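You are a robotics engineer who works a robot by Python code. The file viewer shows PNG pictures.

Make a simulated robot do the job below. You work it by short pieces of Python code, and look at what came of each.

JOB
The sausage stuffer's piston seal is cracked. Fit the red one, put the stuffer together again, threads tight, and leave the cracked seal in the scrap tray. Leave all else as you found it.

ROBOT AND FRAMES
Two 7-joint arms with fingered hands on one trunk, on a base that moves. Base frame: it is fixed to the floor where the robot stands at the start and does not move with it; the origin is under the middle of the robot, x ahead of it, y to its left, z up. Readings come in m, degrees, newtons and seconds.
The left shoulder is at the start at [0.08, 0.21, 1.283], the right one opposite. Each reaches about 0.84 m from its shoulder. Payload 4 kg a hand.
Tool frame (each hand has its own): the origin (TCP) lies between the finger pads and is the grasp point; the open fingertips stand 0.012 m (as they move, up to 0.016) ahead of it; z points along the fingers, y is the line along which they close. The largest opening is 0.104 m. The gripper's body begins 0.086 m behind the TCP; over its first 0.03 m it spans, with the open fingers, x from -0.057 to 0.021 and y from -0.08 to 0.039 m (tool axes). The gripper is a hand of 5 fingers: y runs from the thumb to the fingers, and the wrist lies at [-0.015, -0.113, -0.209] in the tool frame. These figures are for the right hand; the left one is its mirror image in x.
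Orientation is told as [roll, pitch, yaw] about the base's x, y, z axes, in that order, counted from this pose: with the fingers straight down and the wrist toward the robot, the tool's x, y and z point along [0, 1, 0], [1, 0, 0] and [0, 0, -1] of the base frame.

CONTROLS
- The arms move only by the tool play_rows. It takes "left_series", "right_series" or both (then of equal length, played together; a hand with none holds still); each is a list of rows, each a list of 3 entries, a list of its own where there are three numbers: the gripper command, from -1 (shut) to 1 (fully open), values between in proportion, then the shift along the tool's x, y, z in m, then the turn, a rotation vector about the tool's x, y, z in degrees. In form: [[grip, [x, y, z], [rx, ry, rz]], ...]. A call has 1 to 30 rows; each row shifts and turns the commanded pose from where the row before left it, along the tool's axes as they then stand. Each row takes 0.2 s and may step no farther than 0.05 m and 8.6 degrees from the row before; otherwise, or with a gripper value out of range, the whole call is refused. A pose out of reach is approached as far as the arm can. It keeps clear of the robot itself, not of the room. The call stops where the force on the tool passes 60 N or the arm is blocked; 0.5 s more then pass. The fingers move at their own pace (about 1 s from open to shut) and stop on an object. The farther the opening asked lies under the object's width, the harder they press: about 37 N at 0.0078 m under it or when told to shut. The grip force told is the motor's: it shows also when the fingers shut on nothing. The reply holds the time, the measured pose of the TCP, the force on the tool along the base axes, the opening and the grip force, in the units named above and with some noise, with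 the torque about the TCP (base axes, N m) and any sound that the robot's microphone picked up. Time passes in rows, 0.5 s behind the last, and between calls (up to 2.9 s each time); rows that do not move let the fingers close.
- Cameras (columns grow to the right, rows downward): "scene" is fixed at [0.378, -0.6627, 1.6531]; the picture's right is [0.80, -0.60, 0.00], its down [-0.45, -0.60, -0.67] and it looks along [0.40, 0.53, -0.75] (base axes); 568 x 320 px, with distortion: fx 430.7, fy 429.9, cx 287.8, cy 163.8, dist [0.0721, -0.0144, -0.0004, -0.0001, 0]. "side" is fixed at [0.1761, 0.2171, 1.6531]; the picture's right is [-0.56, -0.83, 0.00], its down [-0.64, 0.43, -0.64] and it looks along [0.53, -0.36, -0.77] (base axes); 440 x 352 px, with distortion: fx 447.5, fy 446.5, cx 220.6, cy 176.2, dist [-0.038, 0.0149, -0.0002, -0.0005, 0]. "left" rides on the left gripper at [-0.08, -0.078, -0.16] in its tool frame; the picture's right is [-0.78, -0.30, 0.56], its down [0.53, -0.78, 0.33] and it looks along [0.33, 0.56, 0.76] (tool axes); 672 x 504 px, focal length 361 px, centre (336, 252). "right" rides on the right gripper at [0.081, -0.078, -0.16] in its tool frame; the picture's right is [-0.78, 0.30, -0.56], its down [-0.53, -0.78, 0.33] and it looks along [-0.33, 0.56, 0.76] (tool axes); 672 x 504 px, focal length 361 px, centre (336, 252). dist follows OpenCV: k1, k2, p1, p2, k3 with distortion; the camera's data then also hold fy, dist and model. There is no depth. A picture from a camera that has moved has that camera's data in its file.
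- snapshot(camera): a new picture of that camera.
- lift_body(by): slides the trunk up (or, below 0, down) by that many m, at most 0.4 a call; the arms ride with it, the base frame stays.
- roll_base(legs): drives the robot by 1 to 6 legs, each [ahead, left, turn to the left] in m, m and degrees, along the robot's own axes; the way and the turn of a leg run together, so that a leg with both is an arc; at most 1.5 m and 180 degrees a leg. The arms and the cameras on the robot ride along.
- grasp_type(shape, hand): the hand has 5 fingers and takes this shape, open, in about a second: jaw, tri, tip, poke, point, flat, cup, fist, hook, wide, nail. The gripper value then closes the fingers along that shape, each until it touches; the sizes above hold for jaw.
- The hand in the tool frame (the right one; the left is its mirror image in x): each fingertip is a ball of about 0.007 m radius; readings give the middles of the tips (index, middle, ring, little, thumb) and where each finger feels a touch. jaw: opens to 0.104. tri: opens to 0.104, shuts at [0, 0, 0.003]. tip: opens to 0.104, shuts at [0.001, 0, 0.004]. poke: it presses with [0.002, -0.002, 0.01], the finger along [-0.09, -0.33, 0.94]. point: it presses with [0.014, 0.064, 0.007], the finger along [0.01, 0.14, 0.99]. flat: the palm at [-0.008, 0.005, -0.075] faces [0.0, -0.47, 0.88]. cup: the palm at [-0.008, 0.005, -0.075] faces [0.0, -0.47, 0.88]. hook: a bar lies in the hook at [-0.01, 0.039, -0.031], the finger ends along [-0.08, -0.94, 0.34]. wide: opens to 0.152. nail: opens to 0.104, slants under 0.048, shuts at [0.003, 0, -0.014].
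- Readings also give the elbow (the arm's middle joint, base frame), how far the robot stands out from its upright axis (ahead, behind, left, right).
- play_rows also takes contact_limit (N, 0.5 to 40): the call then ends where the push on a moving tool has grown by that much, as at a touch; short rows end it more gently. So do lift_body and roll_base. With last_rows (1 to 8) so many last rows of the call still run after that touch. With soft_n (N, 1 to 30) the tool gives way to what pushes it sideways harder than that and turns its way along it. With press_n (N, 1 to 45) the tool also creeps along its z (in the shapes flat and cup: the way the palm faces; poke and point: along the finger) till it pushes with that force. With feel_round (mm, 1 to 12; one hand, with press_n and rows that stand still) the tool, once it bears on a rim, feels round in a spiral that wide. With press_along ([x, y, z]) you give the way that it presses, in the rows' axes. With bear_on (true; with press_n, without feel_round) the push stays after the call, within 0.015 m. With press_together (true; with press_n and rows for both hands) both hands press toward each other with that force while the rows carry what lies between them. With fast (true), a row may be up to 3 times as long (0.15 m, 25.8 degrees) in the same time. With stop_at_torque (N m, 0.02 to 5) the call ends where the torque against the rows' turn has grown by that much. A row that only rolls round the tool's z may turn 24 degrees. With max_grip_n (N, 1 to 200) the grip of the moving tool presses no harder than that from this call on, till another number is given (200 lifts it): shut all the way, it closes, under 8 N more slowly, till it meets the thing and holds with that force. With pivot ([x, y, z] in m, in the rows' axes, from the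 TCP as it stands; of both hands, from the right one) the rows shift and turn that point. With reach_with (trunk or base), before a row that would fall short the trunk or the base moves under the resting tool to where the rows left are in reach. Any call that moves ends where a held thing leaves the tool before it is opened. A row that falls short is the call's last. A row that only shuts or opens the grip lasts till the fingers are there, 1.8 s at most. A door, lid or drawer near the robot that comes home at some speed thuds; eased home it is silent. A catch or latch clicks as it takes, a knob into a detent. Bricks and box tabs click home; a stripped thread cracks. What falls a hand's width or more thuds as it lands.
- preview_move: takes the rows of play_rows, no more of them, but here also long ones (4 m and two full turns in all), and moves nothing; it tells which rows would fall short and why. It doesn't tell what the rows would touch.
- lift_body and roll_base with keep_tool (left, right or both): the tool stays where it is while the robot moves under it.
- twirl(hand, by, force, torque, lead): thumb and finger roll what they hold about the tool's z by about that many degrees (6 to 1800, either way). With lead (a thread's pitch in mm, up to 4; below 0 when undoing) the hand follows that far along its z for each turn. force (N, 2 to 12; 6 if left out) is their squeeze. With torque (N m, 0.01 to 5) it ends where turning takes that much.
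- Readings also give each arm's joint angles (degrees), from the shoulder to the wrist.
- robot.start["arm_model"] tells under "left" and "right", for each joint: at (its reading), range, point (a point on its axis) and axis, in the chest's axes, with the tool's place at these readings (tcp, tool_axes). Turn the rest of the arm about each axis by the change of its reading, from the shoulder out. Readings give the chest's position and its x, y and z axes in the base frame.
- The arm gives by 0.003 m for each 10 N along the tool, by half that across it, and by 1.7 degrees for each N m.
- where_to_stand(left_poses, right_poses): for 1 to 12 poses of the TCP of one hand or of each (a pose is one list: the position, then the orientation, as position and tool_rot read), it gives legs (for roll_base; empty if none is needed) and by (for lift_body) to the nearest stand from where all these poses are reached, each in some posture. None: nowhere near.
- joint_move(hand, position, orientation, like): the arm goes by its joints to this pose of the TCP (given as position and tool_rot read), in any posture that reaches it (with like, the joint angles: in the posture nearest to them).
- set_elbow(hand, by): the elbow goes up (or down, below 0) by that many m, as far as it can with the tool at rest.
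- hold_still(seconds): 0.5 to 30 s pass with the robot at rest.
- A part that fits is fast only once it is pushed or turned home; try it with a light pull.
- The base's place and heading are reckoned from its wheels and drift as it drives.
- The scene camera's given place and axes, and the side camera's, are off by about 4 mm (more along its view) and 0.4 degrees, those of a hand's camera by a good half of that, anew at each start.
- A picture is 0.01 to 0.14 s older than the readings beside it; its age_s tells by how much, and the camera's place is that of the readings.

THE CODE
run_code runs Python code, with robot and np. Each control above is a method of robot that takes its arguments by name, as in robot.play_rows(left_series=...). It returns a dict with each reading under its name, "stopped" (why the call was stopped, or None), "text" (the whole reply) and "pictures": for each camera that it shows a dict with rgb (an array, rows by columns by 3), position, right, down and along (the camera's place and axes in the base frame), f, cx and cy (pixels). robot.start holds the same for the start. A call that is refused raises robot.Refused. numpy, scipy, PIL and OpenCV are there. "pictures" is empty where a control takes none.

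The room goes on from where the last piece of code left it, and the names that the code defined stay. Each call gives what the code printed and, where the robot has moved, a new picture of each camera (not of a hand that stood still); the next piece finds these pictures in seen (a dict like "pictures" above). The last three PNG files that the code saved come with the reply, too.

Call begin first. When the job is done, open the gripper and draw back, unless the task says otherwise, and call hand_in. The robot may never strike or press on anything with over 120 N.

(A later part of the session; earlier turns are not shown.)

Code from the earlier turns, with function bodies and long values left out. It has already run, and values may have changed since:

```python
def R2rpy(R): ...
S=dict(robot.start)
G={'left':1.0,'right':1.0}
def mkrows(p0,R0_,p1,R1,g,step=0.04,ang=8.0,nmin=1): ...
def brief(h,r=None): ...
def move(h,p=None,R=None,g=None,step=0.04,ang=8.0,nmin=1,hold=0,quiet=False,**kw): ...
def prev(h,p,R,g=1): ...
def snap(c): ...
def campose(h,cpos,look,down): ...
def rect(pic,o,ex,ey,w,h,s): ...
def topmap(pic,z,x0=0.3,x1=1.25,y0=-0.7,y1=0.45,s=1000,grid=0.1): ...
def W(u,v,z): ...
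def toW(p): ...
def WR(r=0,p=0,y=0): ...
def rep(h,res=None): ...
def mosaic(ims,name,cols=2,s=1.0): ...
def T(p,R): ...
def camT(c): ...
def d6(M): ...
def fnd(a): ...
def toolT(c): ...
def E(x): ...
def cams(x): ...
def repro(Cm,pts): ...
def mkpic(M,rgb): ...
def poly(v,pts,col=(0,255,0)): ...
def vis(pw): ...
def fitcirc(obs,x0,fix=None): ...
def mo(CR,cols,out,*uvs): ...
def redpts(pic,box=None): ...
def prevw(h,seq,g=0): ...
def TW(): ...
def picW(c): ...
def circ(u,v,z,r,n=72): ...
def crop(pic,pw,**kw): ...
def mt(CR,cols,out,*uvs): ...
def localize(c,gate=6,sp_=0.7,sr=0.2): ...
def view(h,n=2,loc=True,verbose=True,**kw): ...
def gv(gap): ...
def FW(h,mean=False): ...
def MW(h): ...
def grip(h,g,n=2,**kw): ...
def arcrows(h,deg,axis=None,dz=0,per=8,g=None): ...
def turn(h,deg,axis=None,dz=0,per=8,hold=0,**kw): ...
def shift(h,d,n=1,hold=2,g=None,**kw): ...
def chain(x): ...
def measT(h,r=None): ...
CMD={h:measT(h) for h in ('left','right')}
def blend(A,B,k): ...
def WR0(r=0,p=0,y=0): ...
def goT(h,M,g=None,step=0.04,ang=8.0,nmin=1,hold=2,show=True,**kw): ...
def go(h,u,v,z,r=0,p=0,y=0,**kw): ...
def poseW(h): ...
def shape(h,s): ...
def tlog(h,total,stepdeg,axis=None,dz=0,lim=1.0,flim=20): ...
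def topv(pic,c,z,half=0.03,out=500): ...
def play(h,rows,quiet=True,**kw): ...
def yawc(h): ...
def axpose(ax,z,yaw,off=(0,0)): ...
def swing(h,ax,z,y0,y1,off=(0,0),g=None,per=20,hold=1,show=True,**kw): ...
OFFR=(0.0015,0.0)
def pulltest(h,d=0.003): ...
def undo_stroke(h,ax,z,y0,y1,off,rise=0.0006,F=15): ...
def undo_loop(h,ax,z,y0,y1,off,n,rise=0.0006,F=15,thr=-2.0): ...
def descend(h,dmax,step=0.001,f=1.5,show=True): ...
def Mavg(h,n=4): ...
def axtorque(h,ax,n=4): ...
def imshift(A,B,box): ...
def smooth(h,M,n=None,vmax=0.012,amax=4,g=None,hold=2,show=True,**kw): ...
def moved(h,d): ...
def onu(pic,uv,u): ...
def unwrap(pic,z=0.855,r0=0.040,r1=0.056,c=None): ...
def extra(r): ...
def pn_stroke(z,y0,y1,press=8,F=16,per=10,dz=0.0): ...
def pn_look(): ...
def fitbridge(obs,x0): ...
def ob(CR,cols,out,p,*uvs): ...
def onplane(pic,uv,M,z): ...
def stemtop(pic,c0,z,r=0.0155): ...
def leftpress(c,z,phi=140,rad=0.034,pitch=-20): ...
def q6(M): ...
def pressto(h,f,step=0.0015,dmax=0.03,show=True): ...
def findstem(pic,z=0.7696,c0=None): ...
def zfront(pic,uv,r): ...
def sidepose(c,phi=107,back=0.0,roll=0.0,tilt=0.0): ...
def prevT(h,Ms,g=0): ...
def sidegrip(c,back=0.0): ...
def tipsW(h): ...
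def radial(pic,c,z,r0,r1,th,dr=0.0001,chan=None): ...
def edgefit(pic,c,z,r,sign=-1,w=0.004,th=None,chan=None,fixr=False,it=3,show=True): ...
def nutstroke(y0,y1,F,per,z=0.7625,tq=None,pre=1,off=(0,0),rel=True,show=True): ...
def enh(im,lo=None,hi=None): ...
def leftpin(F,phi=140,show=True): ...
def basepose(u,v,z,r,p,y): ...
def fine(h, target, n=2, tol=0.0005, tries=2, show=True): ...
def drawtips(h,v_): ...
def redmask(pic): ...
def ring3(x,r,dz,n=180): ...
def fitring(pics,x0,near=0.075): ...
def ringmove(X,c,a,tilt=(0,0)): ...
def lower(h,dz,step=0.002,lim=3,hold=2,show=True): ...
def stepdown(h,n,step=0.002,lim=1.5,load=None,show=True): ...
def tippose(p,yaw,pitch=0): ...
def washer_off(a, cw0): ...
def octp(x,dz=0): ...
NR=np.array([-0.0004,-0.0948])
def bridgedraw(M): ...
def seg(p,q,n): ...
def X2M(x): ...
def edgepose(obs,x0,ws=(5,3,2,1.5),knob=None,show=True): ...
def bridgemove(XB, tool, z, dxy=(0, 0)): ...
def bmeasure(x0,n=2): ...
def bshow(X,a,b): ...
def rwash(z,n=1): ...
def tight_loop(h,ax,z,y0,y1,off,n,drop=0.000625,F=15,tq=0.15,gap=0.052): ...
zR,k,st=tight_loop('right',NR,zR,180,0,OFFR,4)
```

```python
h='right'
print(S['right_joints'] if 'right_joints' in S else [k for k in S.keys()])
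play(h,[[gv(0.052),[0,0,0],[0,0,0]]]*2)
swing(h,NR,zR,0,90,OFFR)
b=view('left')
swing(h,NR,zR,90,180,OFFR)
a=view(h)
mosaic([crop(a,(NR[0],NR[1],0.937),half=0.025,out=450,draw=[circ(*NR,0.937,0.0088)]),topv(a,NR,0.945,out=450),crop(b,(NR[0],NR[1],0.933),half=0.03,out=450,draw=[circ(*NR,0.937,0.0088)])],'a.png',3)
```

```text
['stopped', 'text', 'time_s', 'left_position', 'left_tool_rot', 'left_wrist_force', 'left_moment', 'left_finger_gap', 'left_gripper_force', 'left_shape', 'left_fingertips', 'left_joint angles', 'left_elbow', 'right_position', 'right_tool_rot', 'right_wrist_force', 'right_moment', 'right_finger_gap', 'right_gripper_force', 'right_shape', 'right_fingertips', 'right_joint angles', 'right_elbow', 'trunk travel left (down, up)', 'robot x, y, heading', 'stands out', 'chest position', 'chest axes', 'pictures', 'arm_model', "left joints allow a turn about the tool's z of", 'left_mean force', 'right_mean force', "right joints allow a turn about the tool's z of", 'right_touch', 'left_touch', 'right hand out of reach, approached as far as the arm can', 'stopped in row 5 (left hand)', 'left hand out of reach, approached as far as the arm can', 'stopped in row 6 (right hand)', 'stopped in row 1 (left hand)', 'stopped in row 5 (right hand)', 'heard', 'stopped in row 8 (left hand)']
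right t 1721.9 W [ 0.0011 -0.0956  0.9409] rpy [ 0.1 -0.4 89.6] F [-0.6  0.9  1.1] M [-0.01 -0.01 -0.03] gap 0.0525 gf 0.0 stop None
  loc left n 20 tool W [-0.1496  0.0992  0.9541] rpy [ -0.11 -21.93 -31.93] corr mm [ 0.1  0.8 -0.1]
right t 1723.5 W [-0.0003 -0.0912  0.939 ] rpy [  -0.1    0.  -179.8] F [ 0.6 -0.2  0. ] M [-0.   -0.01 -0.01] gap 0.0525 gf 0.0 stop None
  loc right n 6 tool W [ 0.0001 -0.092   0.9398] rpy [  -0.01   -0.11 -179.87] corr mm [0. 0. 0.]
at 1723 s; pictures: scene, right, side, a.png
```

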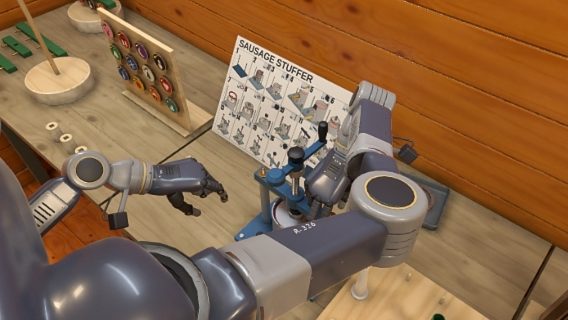

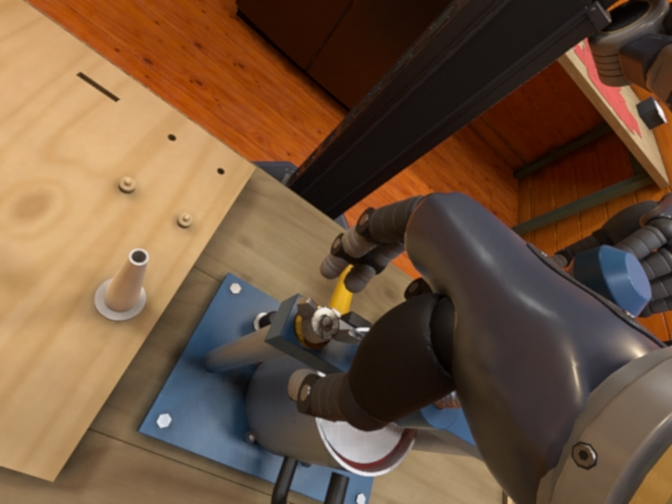

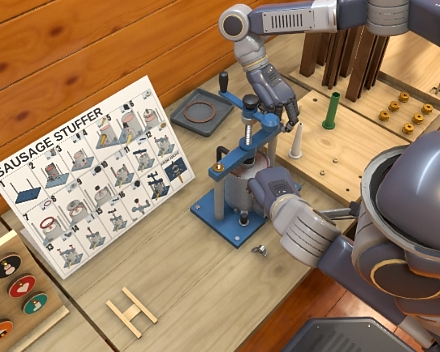

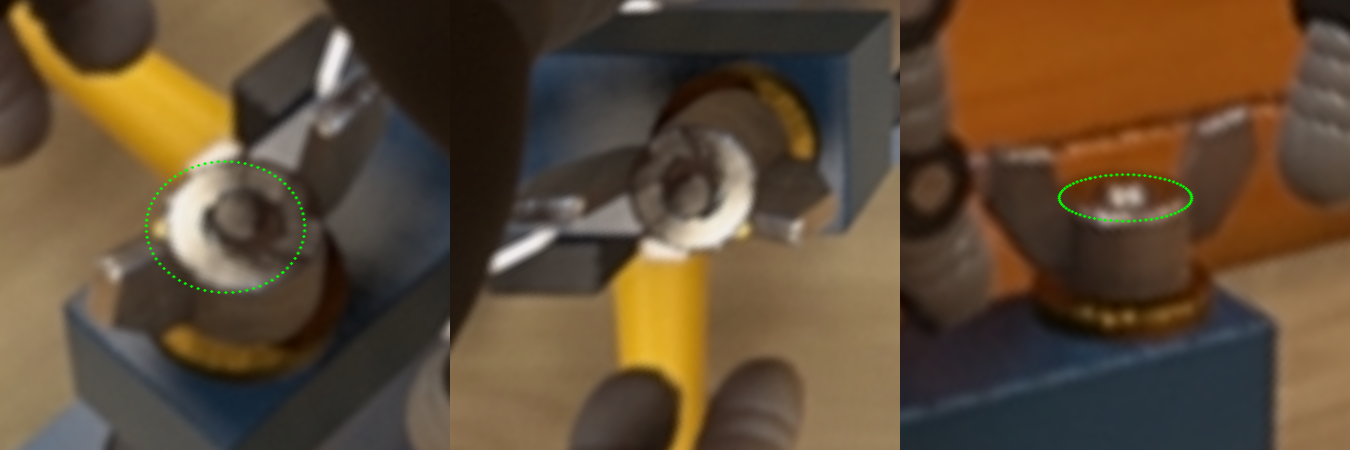

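```python
M=axpose(NR,0.9382,180,OFFR)
goT(h,M);fine(h,M[:3,3])
grip(h,-1,3,max_grip_n=15)
print('axT0',axtorque(h,NR))
tot=0
for i in range(12):
    r=play(h,arcrows(h,-6,NR,-0.00002,6)+[[G[h],[0,0,0],[0,0,0]]]*2)
    t_,F_=axtorque(h,NR);tot+=6
    print(tot,'yaw',R2rpy(measT(h)[:3,:3])[2].round(1),'T',round(t_,3),'F',F_.round(1),'gap',S['right_finger_gap'],[l for l in r['text'].split('\n') if 'heard' in l] or '')
    if t_>0.15: break
```

```text
right t 1724.2 W [-0.     -0.0923  0.9388] rpy [  -0.1   -0.1 -179.9] F [ 0.6 -0.  -0.1] M [-0.01  0.   -0.04] gap 0.0525 gf 0.1 stop None
  fine err mm [-0.2  0.4 -0.9] rpy [  0.18  -0.25 179.98]
  fine err mm [-0.1 -0.1 -0.3] rpy [ -0.    -0.15 179.87]
right t 1726.9 W [ 0.0003 -0.0924  0.939 ] rpy [  0.   -0.1 179.9] F [-0.   0.3  0.2] M [ 0.02 -0.   -0.01] gap 0.0074 gf 10.0 stop None
   >> right_touch: [[0.0075, 0.0068, 0.0039], [-0.005, 0.0056, 0.0041], -, -, [0.0014, -0.009, 0.0032]]
axT0 (np.float64(-0.0022266351002200374), array([ 0.9517, -0.0438,  0.0675]))
6 yaw 173.9 T 0.012 F [ 0.   1.7 -0.1] gap 0.006 
12 yaw 168.2 T 0.029 F [0.9 0.7 0. ] gap 0.0069 
18 yaw 162.0 T 0.023 F [ 1.3  0.8 -0.1] gap 0.0073 
24 yaw 156.3 T 0.043 F [1.1 0.2 0.1] gap 0.0072 
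30 yaw 150.3 T 0.038 F [ 1.4  0.  -0. ] gap 0.0075 
36 yaw 144.0 T 0.016 F [2.2 1.2 0. ] gap 0.0073 
42 yaw 137.8 T -0.01 F [ 0.5 -0.2  0.1] gap 0.0081 
48 yaw 132.1 T -0.043 F [-0.9 -0.7  0.1] gap 0.0062 
54 yaw 125.9 T 0.054 F [-2.3 -1.2 -0.1] gap 0.0062 
60 yaw 119.9 T 0.005 F [-1.3 -0.5  0.1] gap 0.0073 
66 yaw 114.0 T 0.008 F [-2.3 -0.6 -0.1] gap 0.0075 
72 yaw 108.1 T 0.038 F [-2.3 -0.5  0.2] gap 0.0074
at 1764 s; pictures: scene, right, side
```

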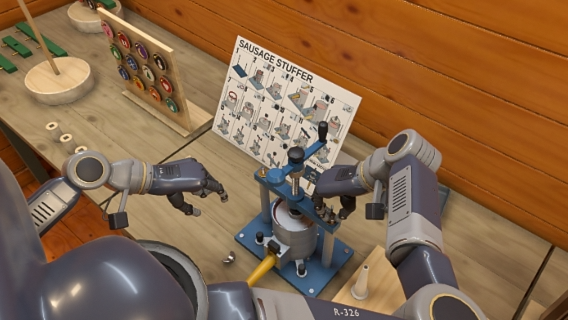

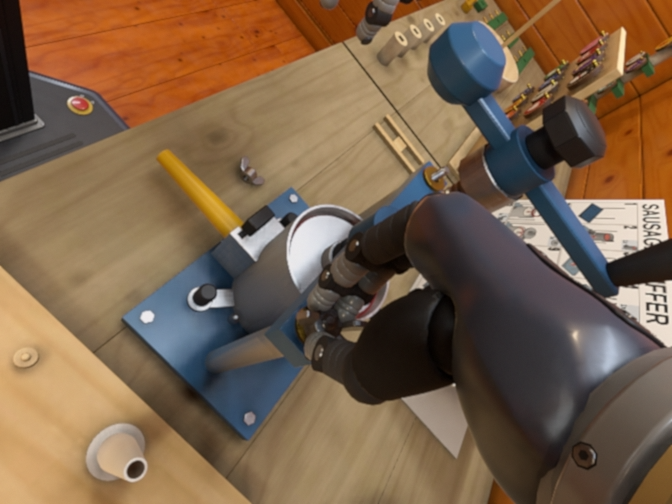

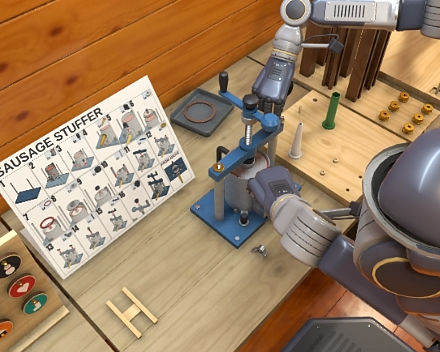

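```python
def creep(h,ax,n,step=8,lim=0.15,tot=0):
    for i in range(n):
        r=play(h,arcrows(h,-step,ax,-0.0000035*step,step)+[[G[h],[0,0,0],[0,0,0]]]*2)
        t_,F_=axtorque(h,ax,3);tot+=step
        print(tot,'yaw',R2rpy(measT(h)[:3,:3])[2].round(1),'T',round(t_,3),'F',F_.round(1),'gap',S[h+'_finger_gap'],'gf',S[h+'_gripper_force'],[l for l in r['text'].split('\n') if 'heard' in l] or '',S['stopped'] or '')
        if t_>lim or r['stopped']: return True
    return False
print(creep(h,NR,13,8,0.15,72))
a=view(h);b=view('left')
mosaic([crop(a,(NR[0],NR[1],0.937),half=0.025,out=450,draw=[circ(*NR,0.937,0.0088)]),topv(a,NR,0.945,out=450),crop(b,(NR[0],NR[1],0.933),half=0.03,out=450,draw=[circ(*NR,0.937,0.0088)])],'a.png',3)
```

```text
80 yaw 100.1 T 0.021 F [-3.5  0.5 -0.1] gap 0.0071 gf 15.5  
88 yaw 91.9 T 0.024 F [-3.1  0.2 -0. ] gap 0.0071 gf 15.1  
96 yaw 84.0 T 0.061 F [-3.4  0.7 -0. ] gap 0.007 gf 15.1  
104 yaw 76.1 T 0.044 F [-3.2  1.   0.1] gap 0.0069 gf 14.4  
112 yaw 68.1 T 0.046 F [-2.8  2.8 -0.2] gap 0.0072 gf 15.2  
120 yaw 60.1 T 0.021 F [-3.   3.3  0.2] gap 0.0072 gf 14.7  
128 yaw 52.1 T 0.062 F [-3.1  4.5 -0.1] gap 0.0071 gf 14.9  
136 yaw 44.1 T 0.015 F [-2.5  4.1 -0.2] gap 0.0072 gf 14.9  
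144 yaw 36.3 T 0.062 F [-0.3  4.2 -0.1] gap 0.0072 gf 14.6  
152 yaw 28.4 T 0.066 F [-0.5  5.2  0.1] gap 0.0072 gf 15.2  
160 yaw 20.3 T 0.078 F [ 0.3  4.1 -0. ] gap 0.0072 gf 14.7  
168 yaw 12.1 T 0.087 F [-0.9  4.8 -0. ] gap 0.0071 gf 15.1  
176 yaw 4.5 T 0.096 F [1.9 5.4 0.1] gap 0.0071 gf 15.7  
False
  loc right n 6 tool W [ 0.0001 -0.094   0.9395] rpy [ 0.19 -0.43  4.43] corr mm [ 0.2 -0.4 -0.3]
  loc left n 20 tool W [-0.1493  0.1009  0.9539] rpy [ -0.35 -22.04 -31.85] corr mm [ 0.6  0.6 -0.7]
at 1792 s; pictures: scene, right, side, a.png
```

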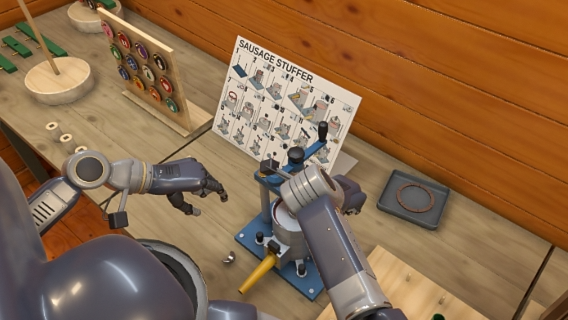

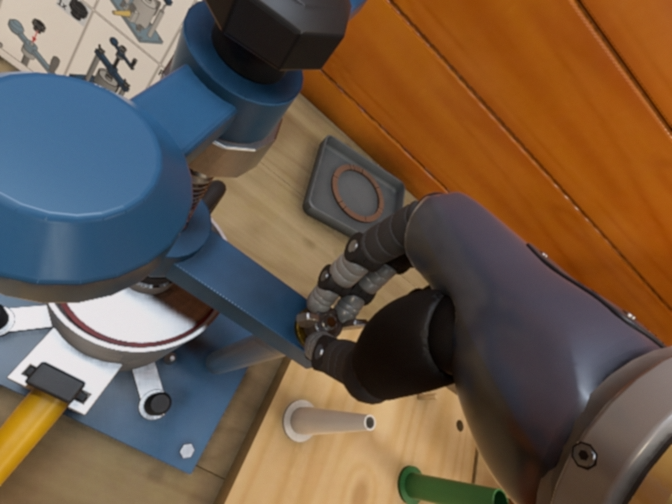

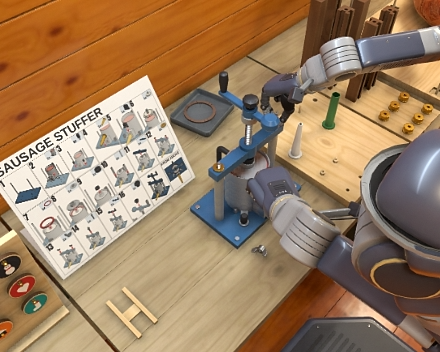

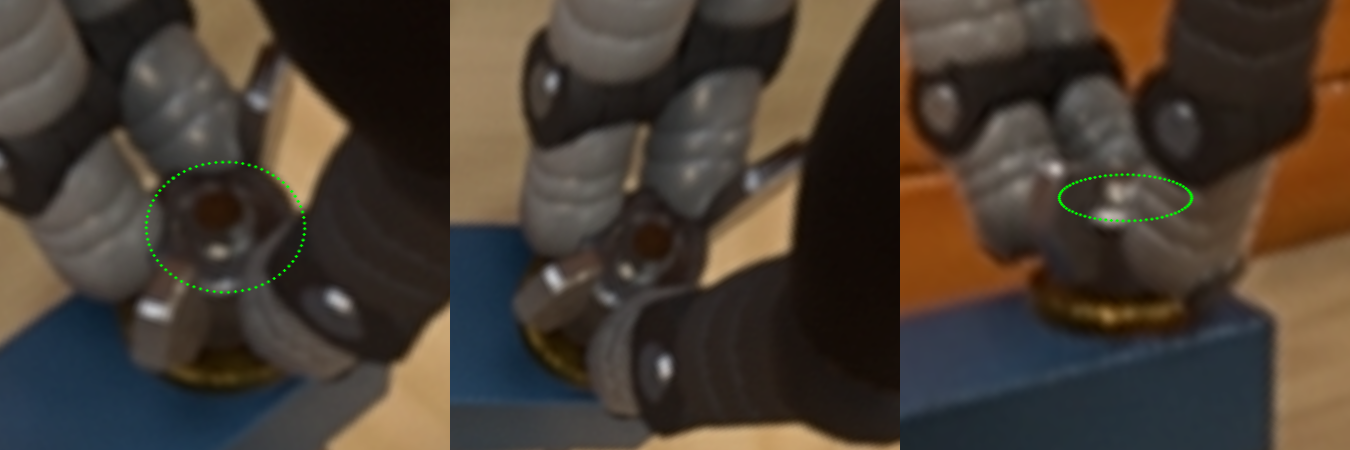

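```python
print(creep(h,NR,3,6,0.25,176))
play(h,[[gv(0.052),[0,0,0],[0,0,0]]]*2)
swing(h,NR,0.9382,yawc(h),30,OFFR)
a=view(h);b=view('left')
mosaic([crop(a,(NR[0],NR[1],0.937),half=0.025,out=450,draw=[circ(*NR,0.937,0.0088)]),topv(a,NR,0.945,out=450),crop(b,(NR[0],NR[1],0.933),half=0.03,out=450,draw=[circ(*NR,0.937,0.0088)])],'a.png',3)
```

```text
182 yaw -1.8 T 0.112 F [ 2.2  5.8 -0.1] gap 0.0071 gf 14.6  
188 yaw -7.8 T 0.123 F [ 2.   5.2 -0. ] gap 0.0082 gf 15.0  
194 yaw -13.5 T 0.135 F [ 3.1  4.6 -0.1] gap 0.0083 gf 15.3  
False
right t 1802.8 W [ 0.0003 -0.097   0.9392] rpy [-0.3  0.2 30. ] F [ 0.5  0.1 -0.1] M [0.   0.02 0.02] gap 0.0521 gf 0.1 stop None
  loc right n 11 tool W [ 0.0009 -0.0968  0.9395] rpy [-0.5   0.04 29.87] corr mm [ 0.5 -0.7  0.1]
  loc left n 18 tool W [-0.1497  0.1001  0.9539] rpy [ -0.24 -22.08 -31.89] corr mm [ 1.  -0.2  0.1]
at 1803 s; pictures: scene, right, side, a.png
```

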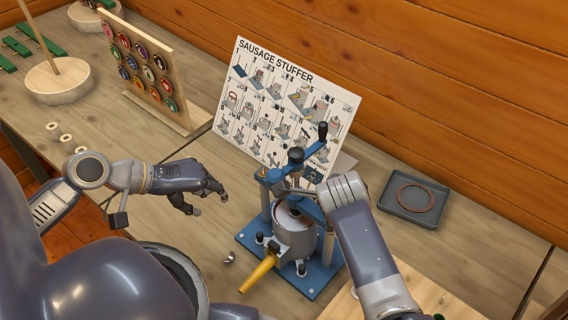

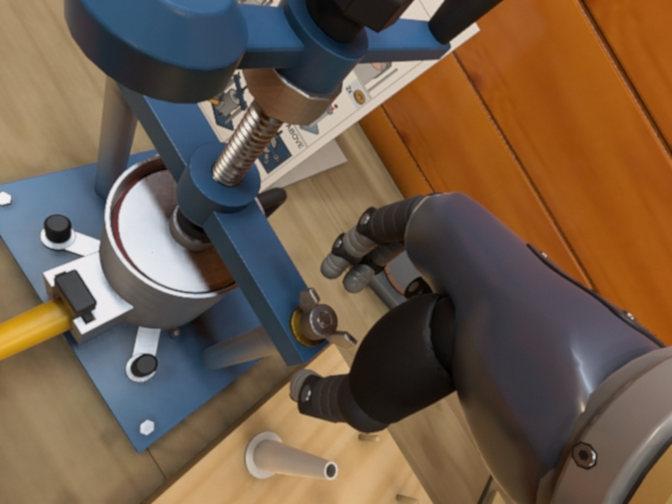

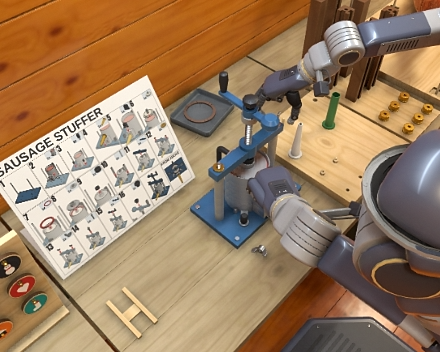

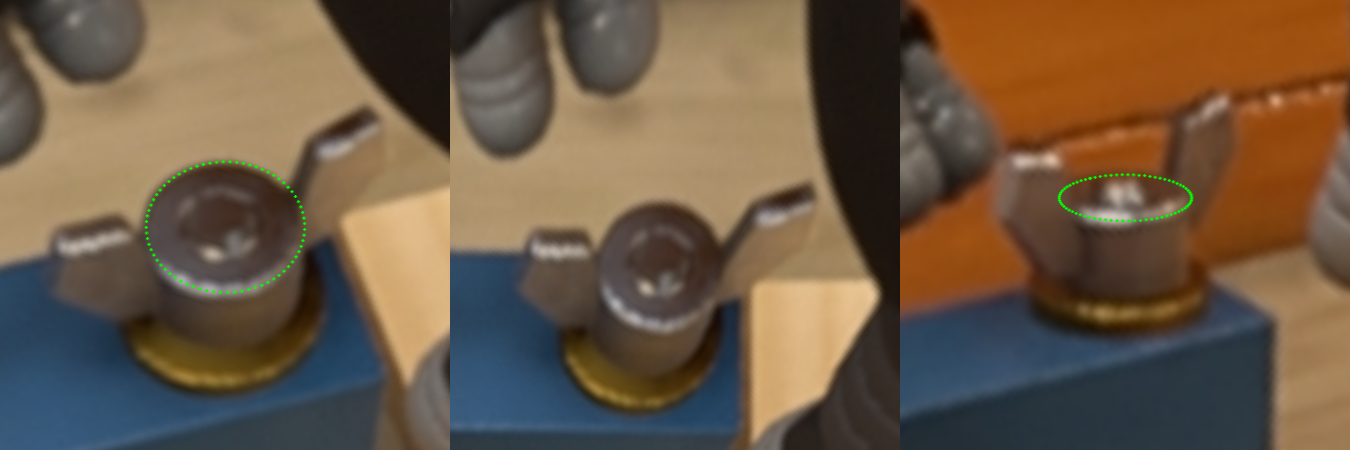

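```python
swing(h,NR,0.938,30,180,OFFR)
M=axpose(NR,0.9378,180,(0.001,-0.0005))
goT(h,M);fine(h,M[:3,3])
grip(h,-1,3,max_grip_n=18)
print('axT0',axtorque(h,NR))
print(creep(h,NR,10,5,0.24,0))
a=view(h);b=view('left')
mosaic([crop(a,(NR[0],NR[1],0.937),half=0.025,out=450,draw=[circ(*NR,0.937,0.0088)]),topv(a,NR,0.945,out=450),crop(b,(NR[0],NR[1],0.933),half=0.03,out=450,draw=[circ(*NR,0.937,0.0088)])],'a.png',3)
```

```text
right t 1805.2 W [-0.0012 -0.0937  0.9396] rpy [  0.   -0.1 179.8] F [ 0.7 -1.1 -0.3] M [ 0.02 -0.   -0.02] gap 0.0521 gf 0.1 stop None
right t 1805.8 W [-0.0001 -0.0943  0.938 ] rpy [  0.   -0.1 179.7] F [-0.3 -0.6  0.6] M [-0.02  0.01 -0.03] gap 0.0521 gf 0.1 stop None
  fine err mm [-0.4  0.8 -0.3] rpy [  0.02  -0.17 179.86]
  fine err mm [0.8 0.6 1.1] rpy [  0.11  -0.15 179.87]
  fine err mm [-0.4 -0.7 -1.3] rpy [  0.12  -0.23 179.88]
right t 1809.3 W [-0.0005 -0.0936  0.9392] rpy [  0.1  -0.1 179.7] F [ 1.8 -1.4  0. ] M [-0.   -0.02  0.03] gap 0.008 gf 16.6 stop None
   >> right_touch: [[0.0057, 0.0058, 0.0041], [-0.006, 0.0048, 0.0043], -, -, [-0.0002, -0.0092, 0.0031]]
axT0 (np.float64(-0.020142633270180448), array([ 1.598 ,  0.0872, -0.0825]))
5 yaw 175.4 T 0.044 F [ 1.  -2.7  0.2] gap 0.0079 gf 17.8  
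10 yaw 169.9 T 0.094 F [ 0.1 -3.3  0. ] gap 0.0066 gf 17.9  
15 yaw 165.0 T 0.126 F [-0.1 -3.  -0.3] gap 0.0057 gf 17.8  
20 yaw 160.3 T 0.118 F [-1.7 -1.7  0.3] gap 0.0058 gf 18.2  
25 yaw 155.2 T 0.127 F [-2.3 -1.8 -0.2] gap 0.0062 gf 17.5  
30 yaw 150.3 T 0.141 F [-1.7 -1.8 -0. ] gap 0.0062 gf 18.2  
35 yaw 145.2 T 0.184 F [-3.1 -2.5  0.1] gap 0.0062 gf 17.9  
40 yaw 140.6 T 0.177 F [-3.1 -2.6 -0.2] gap 0.0062 gf 17.7  
45 yaw 135.4 T 0.212 F [-4.  -2.9 -0.1] gap 0.0067 gf 17.6  
50 yaw 130.4 T 0.169 F [-5.6 -3.6 -0.1] gap 0.007 gf 18.4  
False
  loc right n 7 tool W [-0.0004 -0.0946  0.9389] rpy [  0.05  -0.45 130.38] corr mm [-0.6 -0.1  0.1]
  loc left n 20 tool W [-0.1507  0.0992  0.9548] rpy [ -0.25 -22.05 -31.84] corr mm [0.8 0.3 0.2]
at 1834 s; pictures: scene, right, side, a.png
```

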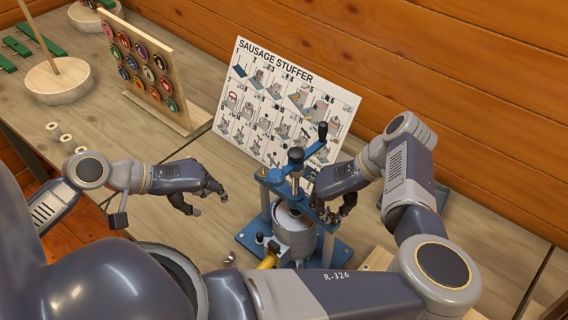

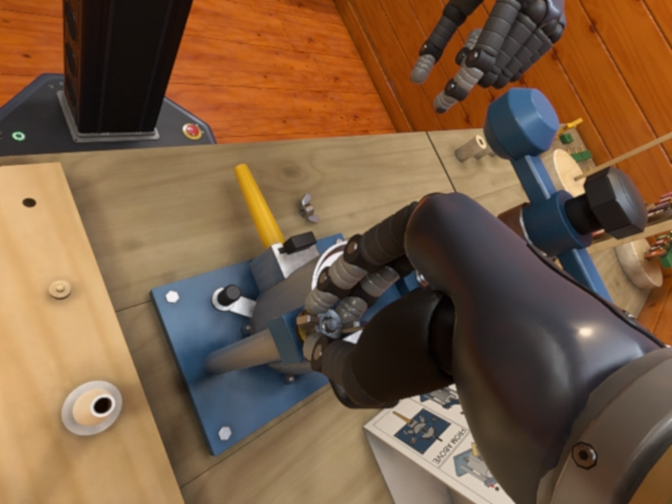

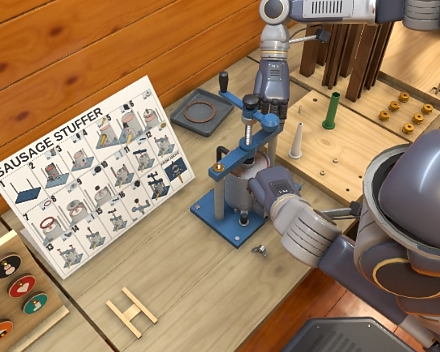

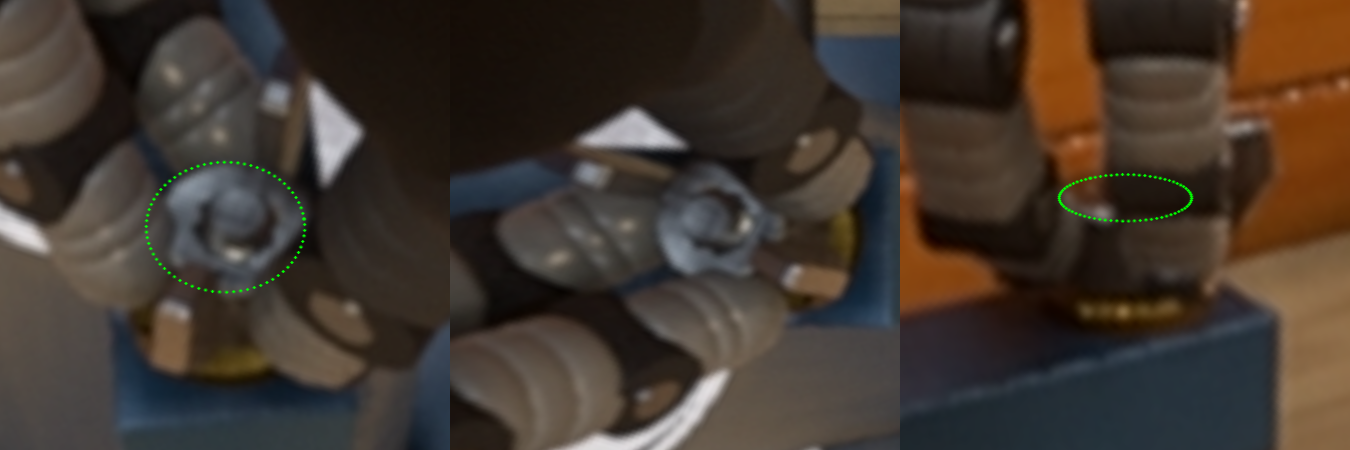

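```python
shift(h,[-0.0015,-0.001,0],1,2)
print('axT0',axtorque(h,NR))
print(creep(h,NR,6,5,0.26,50))
a=view(h);b=view('left')
mosaic([crop(a,(NR[0],NR[1],0.937),half=0.025,out=450,draw=[circ(*NR,0.937,0.0088)]),topv(a,NR,0.945,out=450),crop(b,(NR[0],NR[1],0.933),half=0.03,out=450,draw=[circ(*NR,0.937,0.0088)])],'a.png',3)
```

```text
right t 1834.7 W [-0.0006 -0.0944  0.9388] rpy [ -0.2  -0.3 130.3] F [-3.4 -3.2 -0.5] M [-0.06 -0.01  0.15] gap 0.007 gf 17.8 stop None
   >> right_touch: [[0.0055, 0.0037, 0.0045], [-0.0117, 0.0062, 0.0034], -, -, [-0.0006, -0.0089, 0.0029]]
axT0 (np.float64(0.11190994923538732), array([-3.3053, -1.7945,  0.08  ]))
55 yaw 125.3 T 0.128 F [-3.  -1.2  0. ] gap 0.0073 gf 18.0  
60 yaw 120.2 T 0.137 F [-4.2 -0.5 -0.2] gap 0.0069 gf 17.8  
65 yaw 114.9 T 0.042 F [ 0.2  1.7 -0. ] gap 0.0079 gf 17.9  
70 yaw 110.1 T 0.044 F [0.2 2.9 0.3] gap 0.0075 gf 18.6  
75 yaw 105.1 T 0.147 F [-2.3  1.4 -0. ] gap 0.007 gf 18.1  
80 yaw 100.5 T 0.19 F [-4.1  0.4  0.2] gap 0.0075 gf 18.6  
False
  loc right n 12 tool W [-0.0023 -0.0947  0.939 ] rpy [  0.09   0.03 100.4 ] corr mm [ 0.6 -0.5 -0.3]
  loc left n 12 tool W [-0.1504  0.1003  0.9541] rpy [ -0.27 -22.14 -31.88] corr mm [0.9 0.6 0.5]
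at 1852 s; pictures: scene, right, side, a.png
```

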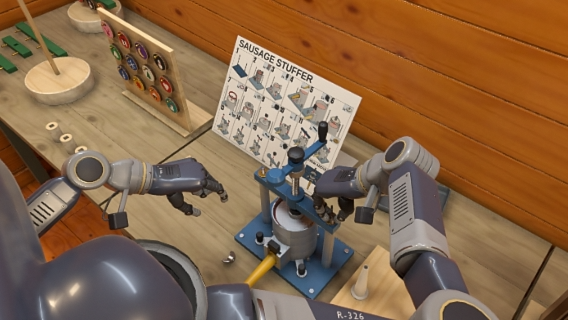

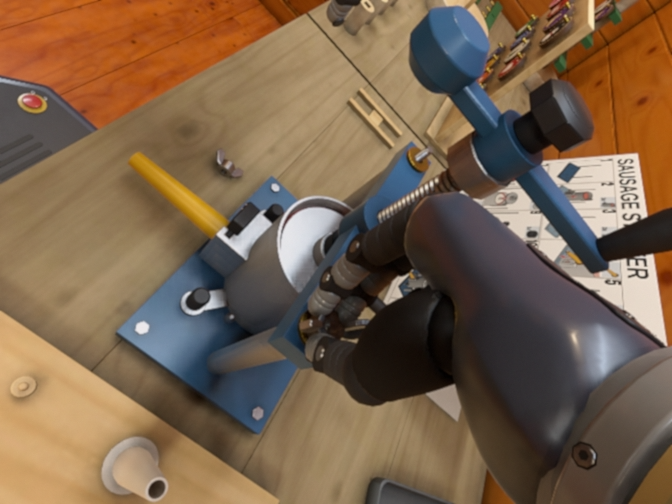

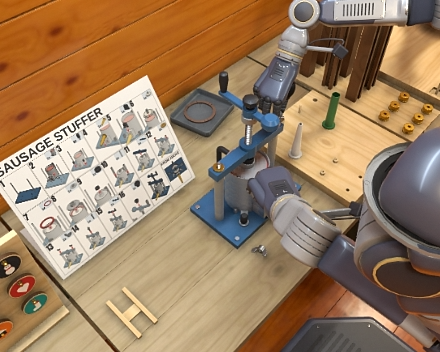

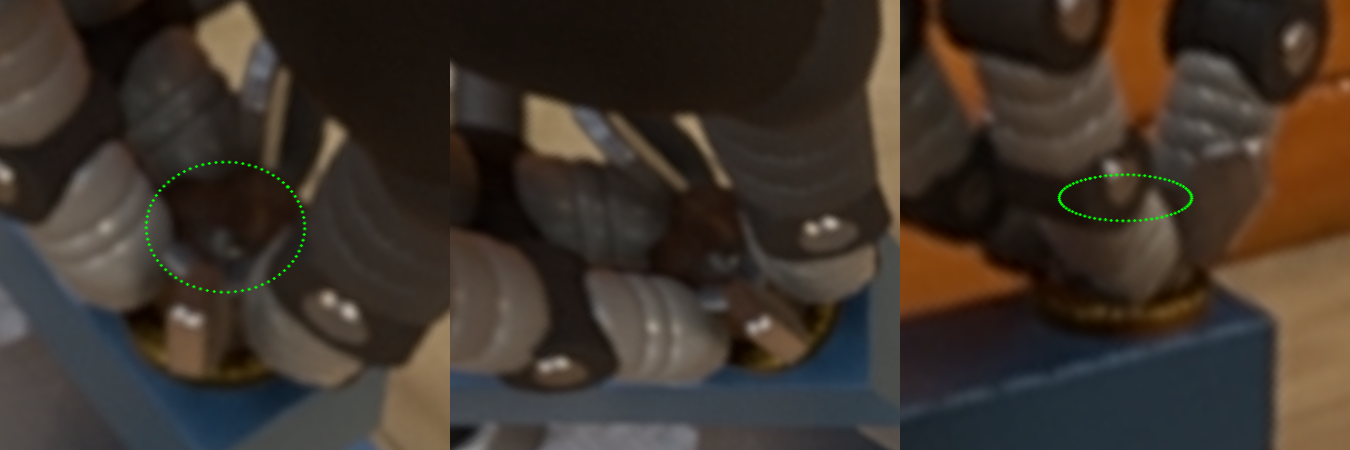

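```python
print(creep(h,NR,8,5,0.28,80))
a=view(h);b=view('left')
mosaic([crop(a,(NR[0],NR[1],0.937),half=0.025,out=450,draw=[circ(*NR,0.937,0.0088)]),topv(a,NR,0.945,out=450),crop(b,(NR[0],NR[1],0.933),half=0.03,out=450,draw=[circ(*NR,0.937,0.0088)])],'a.png',3)
```

```text
85 yaw 95.3 T 0.072 F [-2.6  0.3  0.1] gap 0.0066 gf 18.2  
90 yaw 90.6 T 0.185 F [-5.   0.   0.1] gap 0.007 gf 18.0  
95 yaw 85.3 T 0.162 F [-6.1 -0.1 -0.1] gap 0.0071 gf 17.4  
100 yaw 80.5 T 0.213 F [-7.2 -0.1  0. ] gap 0.0059 gf 18.0  
105 yaw 75.5 T 0.225 F [-5.6 -0.1 -0.1] gap 0.0063 gf 18.1  
110 yaw 70.3 T 0.123 F [-5.7  1.9  0.1] gap 0.0067 gf 17.9  
115 yaw 65.8 T 0.212 F [-6.3  2.5  0.2] gap 0.0065 gf 18.0  
120 yaw 60.7 T 0.325 F [-4.9  2.6 -0.3] gap 0.0066 gf 18.5  
True
  loc right n 67 tool W [-0.0028 -0.0921  0.9393] rpy [ 0.17 -0.23 60.63] corr mm [ 0.6  0.2 -0.1]
  loc left n 17 tool W [-0.1505  0.1002  0.9538] rpy [ -0.19 -22.14 -31.91] corr mm [0.9 0.3 0.3]
at 1871 s; pictures: scene, right, side, a.png
```

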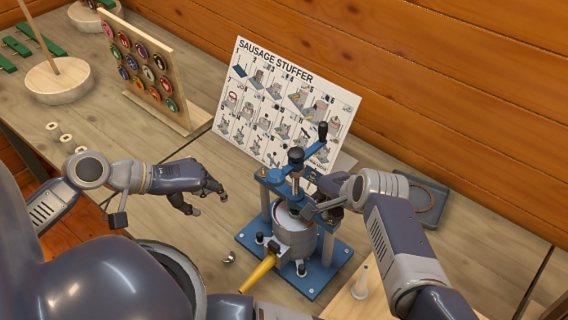

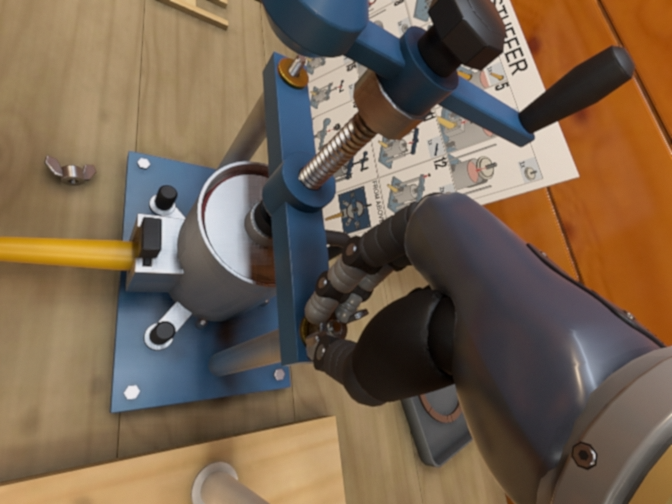

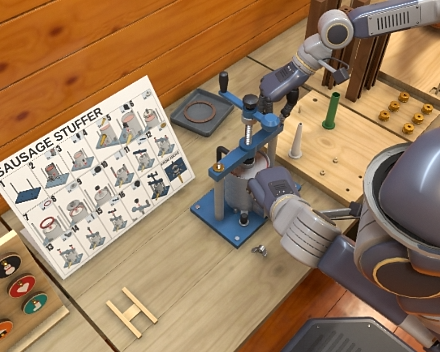

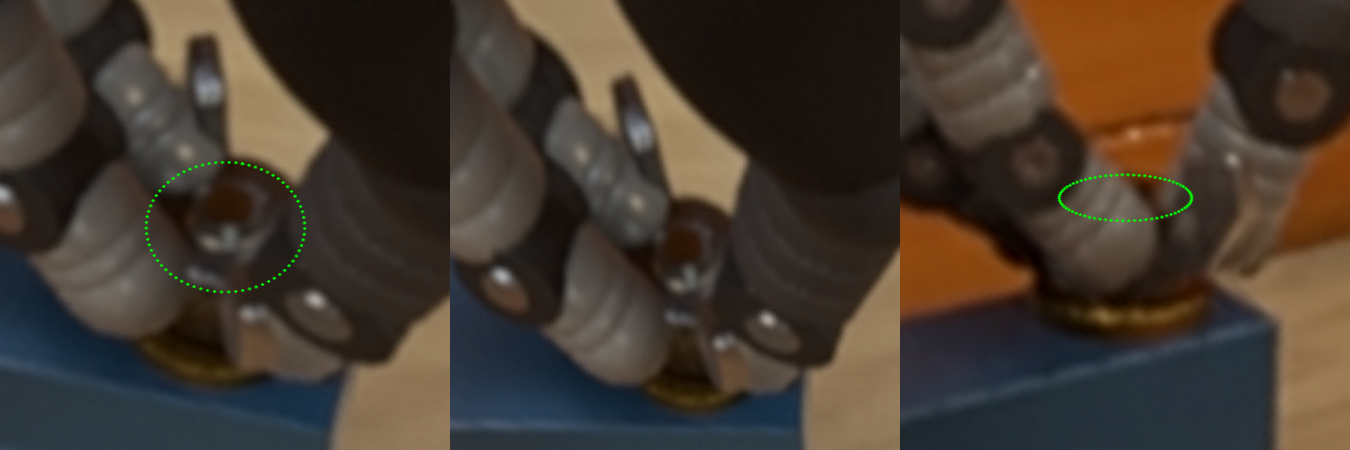

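```python
play(h,arcrows(h,10,NR,0,5))
play(h,[[gv(0.052),[0,0,0],[0,0,0]]]*2)
swing(h,NR,0.938,yawc(h),110,(0.001,-0.0005))
a=view(h);b=view('left');A1=a;B1=b
mosaic([crop(a,(NR[0],NR[1],0.937),half=0.025,out=450,draw=[circ(*NR,0.937,0.0088)]),topv(a,NR,0.945,out=450),crop(b,(NR[0],NR[1],0.933),half=0.03,out=450,draw=[circ(*NR,0.937,0.0088)])],'a.png',3)
```

```text
right t 1875.1 W [ 0.0005 -0.0934  0.9394] rpy [ -0.4  -0.1 110.3] F [-0.  -0.1  0.9] M [0.   0.01 0.01] gap 0.0514 gf 0.1 stop None
  loc right n 7 tool W [ 0.001  -0.0933  0.9398] rpy [ -0.3   -0.13 110.39] corr mm [-0.1  0.2 -0. ]
  loc left n 18 tool W [-0.1498  0.1003  0.9537] rpy [ -0.25 -22.1  -31.85] corr mm [1.  0.3 0.4]
at 1875 s; pictures: scene, right, side, a.png
```

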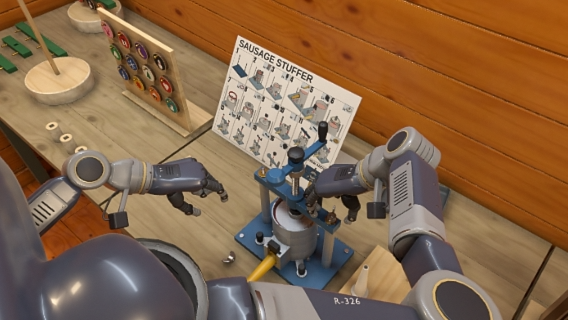

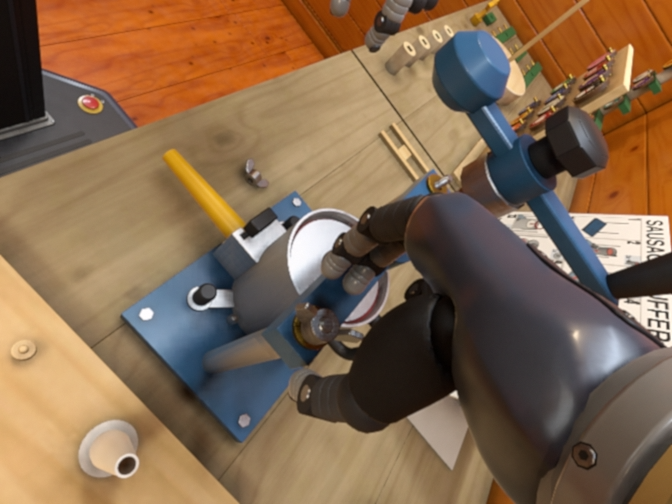

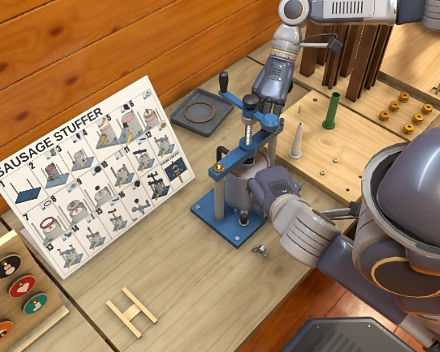

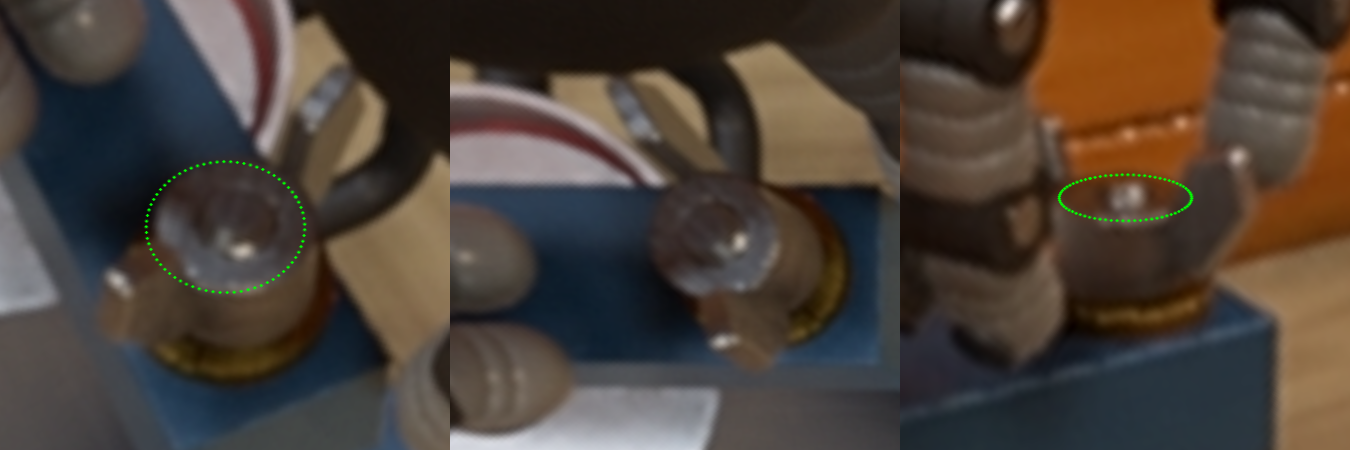

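```python
M=axpose(NR,0.9372,110,(0.0005,-0.0005))
goT(h,M);fine(h,M[:3,3],tries=1,tol=0.0008)
grip(h,-1,3,max_grip_n=20)
print('axT0',axtorque(h,NR))
print(creep(h,NR,12,5,0.33,0))
a0=view(h)
play(h,arcrows(h,10,NR,0,5))
play(h,[[gv(0.052),[0,0,0],[0,0,0]]]*2)
swing(h,NR,0.938,yawc(h),110,(0.001,-0.0005))
a=view(h);b=view('left')
mosaic([topv(a0,NR,0.945,out=450),topv(a,NR,0.945,out=450),crop(b,(NR[0],NR[1],0.933),half=0.03,out=450,draw=[circ(*NR,0.937,0.0088)])],'a.png',3)
```

```text
right t 1875.8 W [-0.0007 -0.0936  0.938 ] rpy [ -0.2   0.1 110.1] F [0.3 1.  0.8] M [-0.    0.03  0.  ] gap 0.0514 gf 0.1 stop None
  fine err mm [ 0.2  0.2 -0.9] rpy [ -0.25   0.1  110.04]
  fine err mm [ 0.  -0.1 -0.2] rpy [ -0.31   0.11 110.26]
right t 1879.2 W [-0.0002 -0.095   0.9376] rpy [ -0.2   0.1 110.1] F [ 1.5 -0.5  0.7] M [-0.01 -0.01 -0.03] gap 0.0122 gf 14.1 stop None
   >> right_touch: [[0.0069, 0.007, 0.0051], [-0.0055, 0.0072, 0.0024], -, -, [0.0, -0.0094, 0.0024]]
axT0 (np.float64(-0.017579856502076798), array([ 1.3695, -1.5051, -0.0025]))
5 yaw 105.2 T -0.01 F [ 0.4 -1.8 -0. ] gap 0.0113 gf 13.8  
10 yaw 99.8 T 0.025 F [ 0.1 -3.2 -0. ] gap 0.0105 gf 20.2  
15 yaw 95.3 T 0.07 F [-2.2 -2.9  0.1] gap 0.0102 gf 20.1  
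20 yaw 90.5 T 0.093 F [-1.3 -2.5 -0. ] gap 0.0109 gf 19.3  
25 yaw 85.6 T 0.195 F [-2.5 -2.   0.1] gap 0.0106 gf 19.4  
30 yaw 80.6 T 0.258 F [-4.1 -1.5  0. ] gap 0.01 gf 20.0  
35 yaw 75.9 T 0.278 F [-4.5 -1.4  0.1] gap 0.0108 gf 20.3  
40 yaw 70.6 T 0.145 F [-5.8 -0.7 -0. ] gap 0.0104 gf 20.0  
45 yaw 65.7 T 0.245 F [-8.2  0.  -0.1] gap 0.0102 gf 19.9  
50 yaw 60.9 T 0.28 F [-8.9  0.7  0. ] gap 0.0107 gf 19.7  
55 yaw 56.1 T 0.421 F [-9.8  1.9  0. ] gap 0.0109 gf 20.7  
True
  loc right n 59 tool W [-0.0039 -0.0912  0.9374] rpy [ 0.24  0.21 56.18] corr mm [ 0.7  0.2 -0.1]
right t 1913.2 W [ 0.0004 -0.0954  0.9375] rpy [  0.   -0.2 109.9] F [ 0.5 -0.3  0.2] M [0.   0.01 0.03] gap 0.052 gf 0.0 stop None
  loc right n 4 tool W [ 0.0012 -0.0951  0.9376] rpy [ -0.01  -0.23 110.05] corr mm [0. 0. 0.]
  loc left n 15 tool W [-0.1502  0.1002  0.9547] rpy [ -0.34 -22.05 -31.87] corr mm [0.4 0.6 0.5]
at 1913 s; pictures: scene, side, a.png
```

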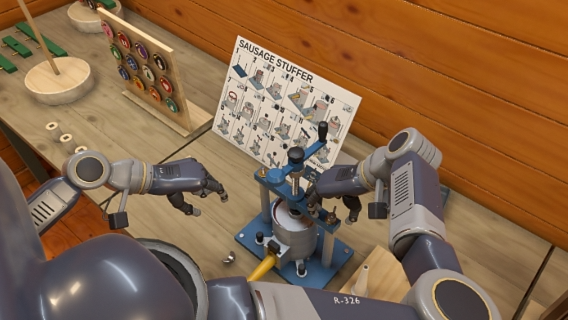

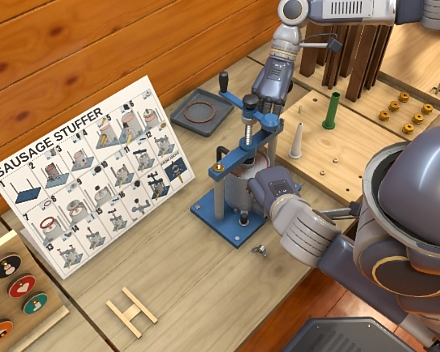

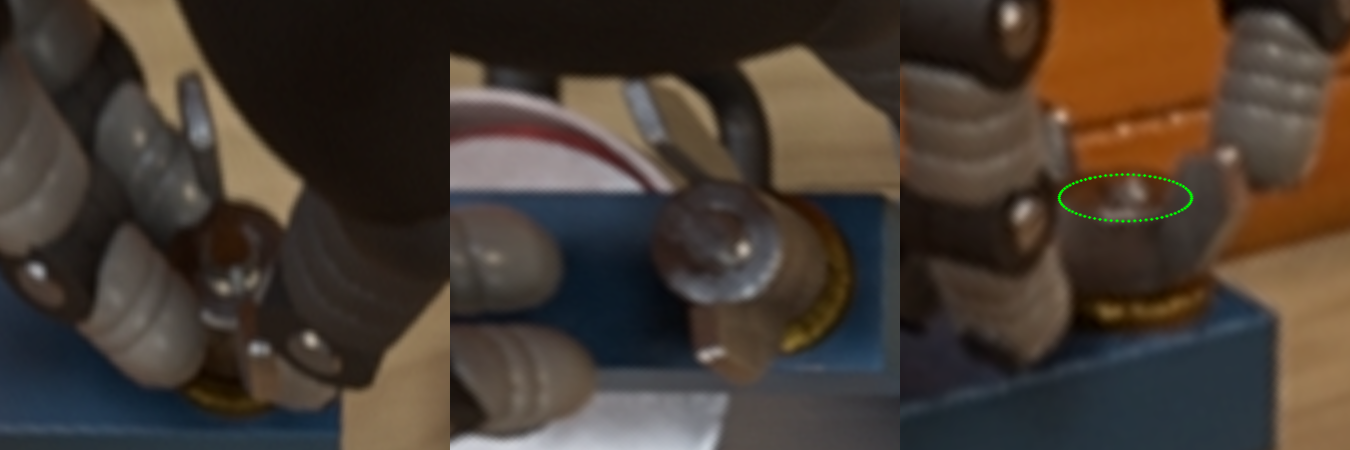

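```python
shift('right',[0,0,0.025],2,1)
print(S['right_elbow'],S['right_joint angles'])
prevw('right',[(-0.01,-0.13,0.975,0,0,70),(-0.08,-0.15,0.975,0,-10,40),(-0.15,-0.13,0.955,0,-22,32)])
```

```text
right t 1914.1 W [ 0.0015 -0.0936  0.9623] rpy [  0.   -0.2 109.9] F [-0.2  0.5  0.2] M [-0.02  0.01  0.  ] gap 0.052 gf 0.1 stop None
[0.6071, -0.6122, 1.2106] [36.0, 76.1, -92.9, 65.5, 115.9, -76.9, -86.5]
[1, 2, 3] every row is in reach
right fingertips at the last pose, as now bent (base frame): [[0.618, -0.347, 0.965], [0.631, -0.36, 0.964], [0.599, -0.412, 1.005], [0.604, -0.423, 1.01], [0.58, -0.397, 0.94]]
at 1914 s; pictures: scene, right, side
```

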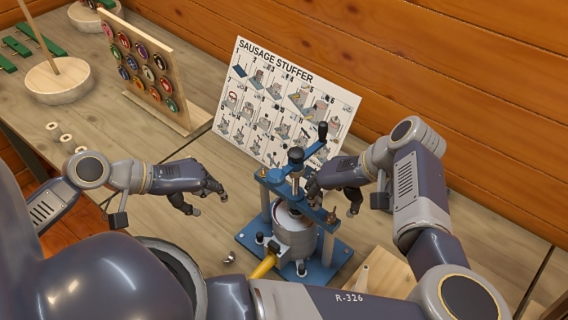

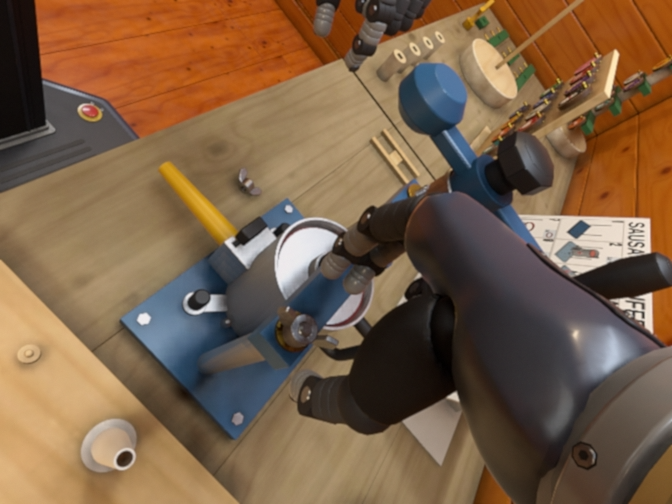

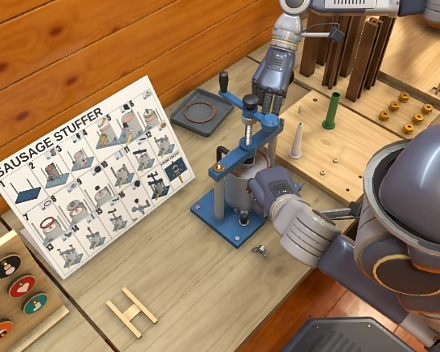

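```python
go('right',-0.01,-0.13,0.975,0,0,70,hold=0,show=False);go('right',-0.08,-0.15,0.975,0,-10,40,hold=0,show=False);go('right',-0.15,-0.13,0.955,0,-22,32)
print(S['right_elbow'])
prevw('left',[(-0.16,0.10,0.88,0,-10,-40),(-0.14,0.09,0.80,0,0,-45)])
```

```text
right t 1918.1 W [-0.149  -0.1301  0.9549] rpy [ -0.3 -21.9  32.1] F [0.3 0.1 0.6] M [0. 0. 0.] gap 0.052 gf 0.0 stop None
[0.3122, -0.7562, 1.1701]
[1, 2] every row is in reach
left fingertips at the last pose, as now bent (base frame): [[0.591, -0.174, 0.795], [0.568, -0.148, 0.846], [0.574, -0.132, 0.854], [0.579, -0.123, 0.861], [0.54, -0.14, 0.796]]
at 1918 s; pictures: scene, right, side
```

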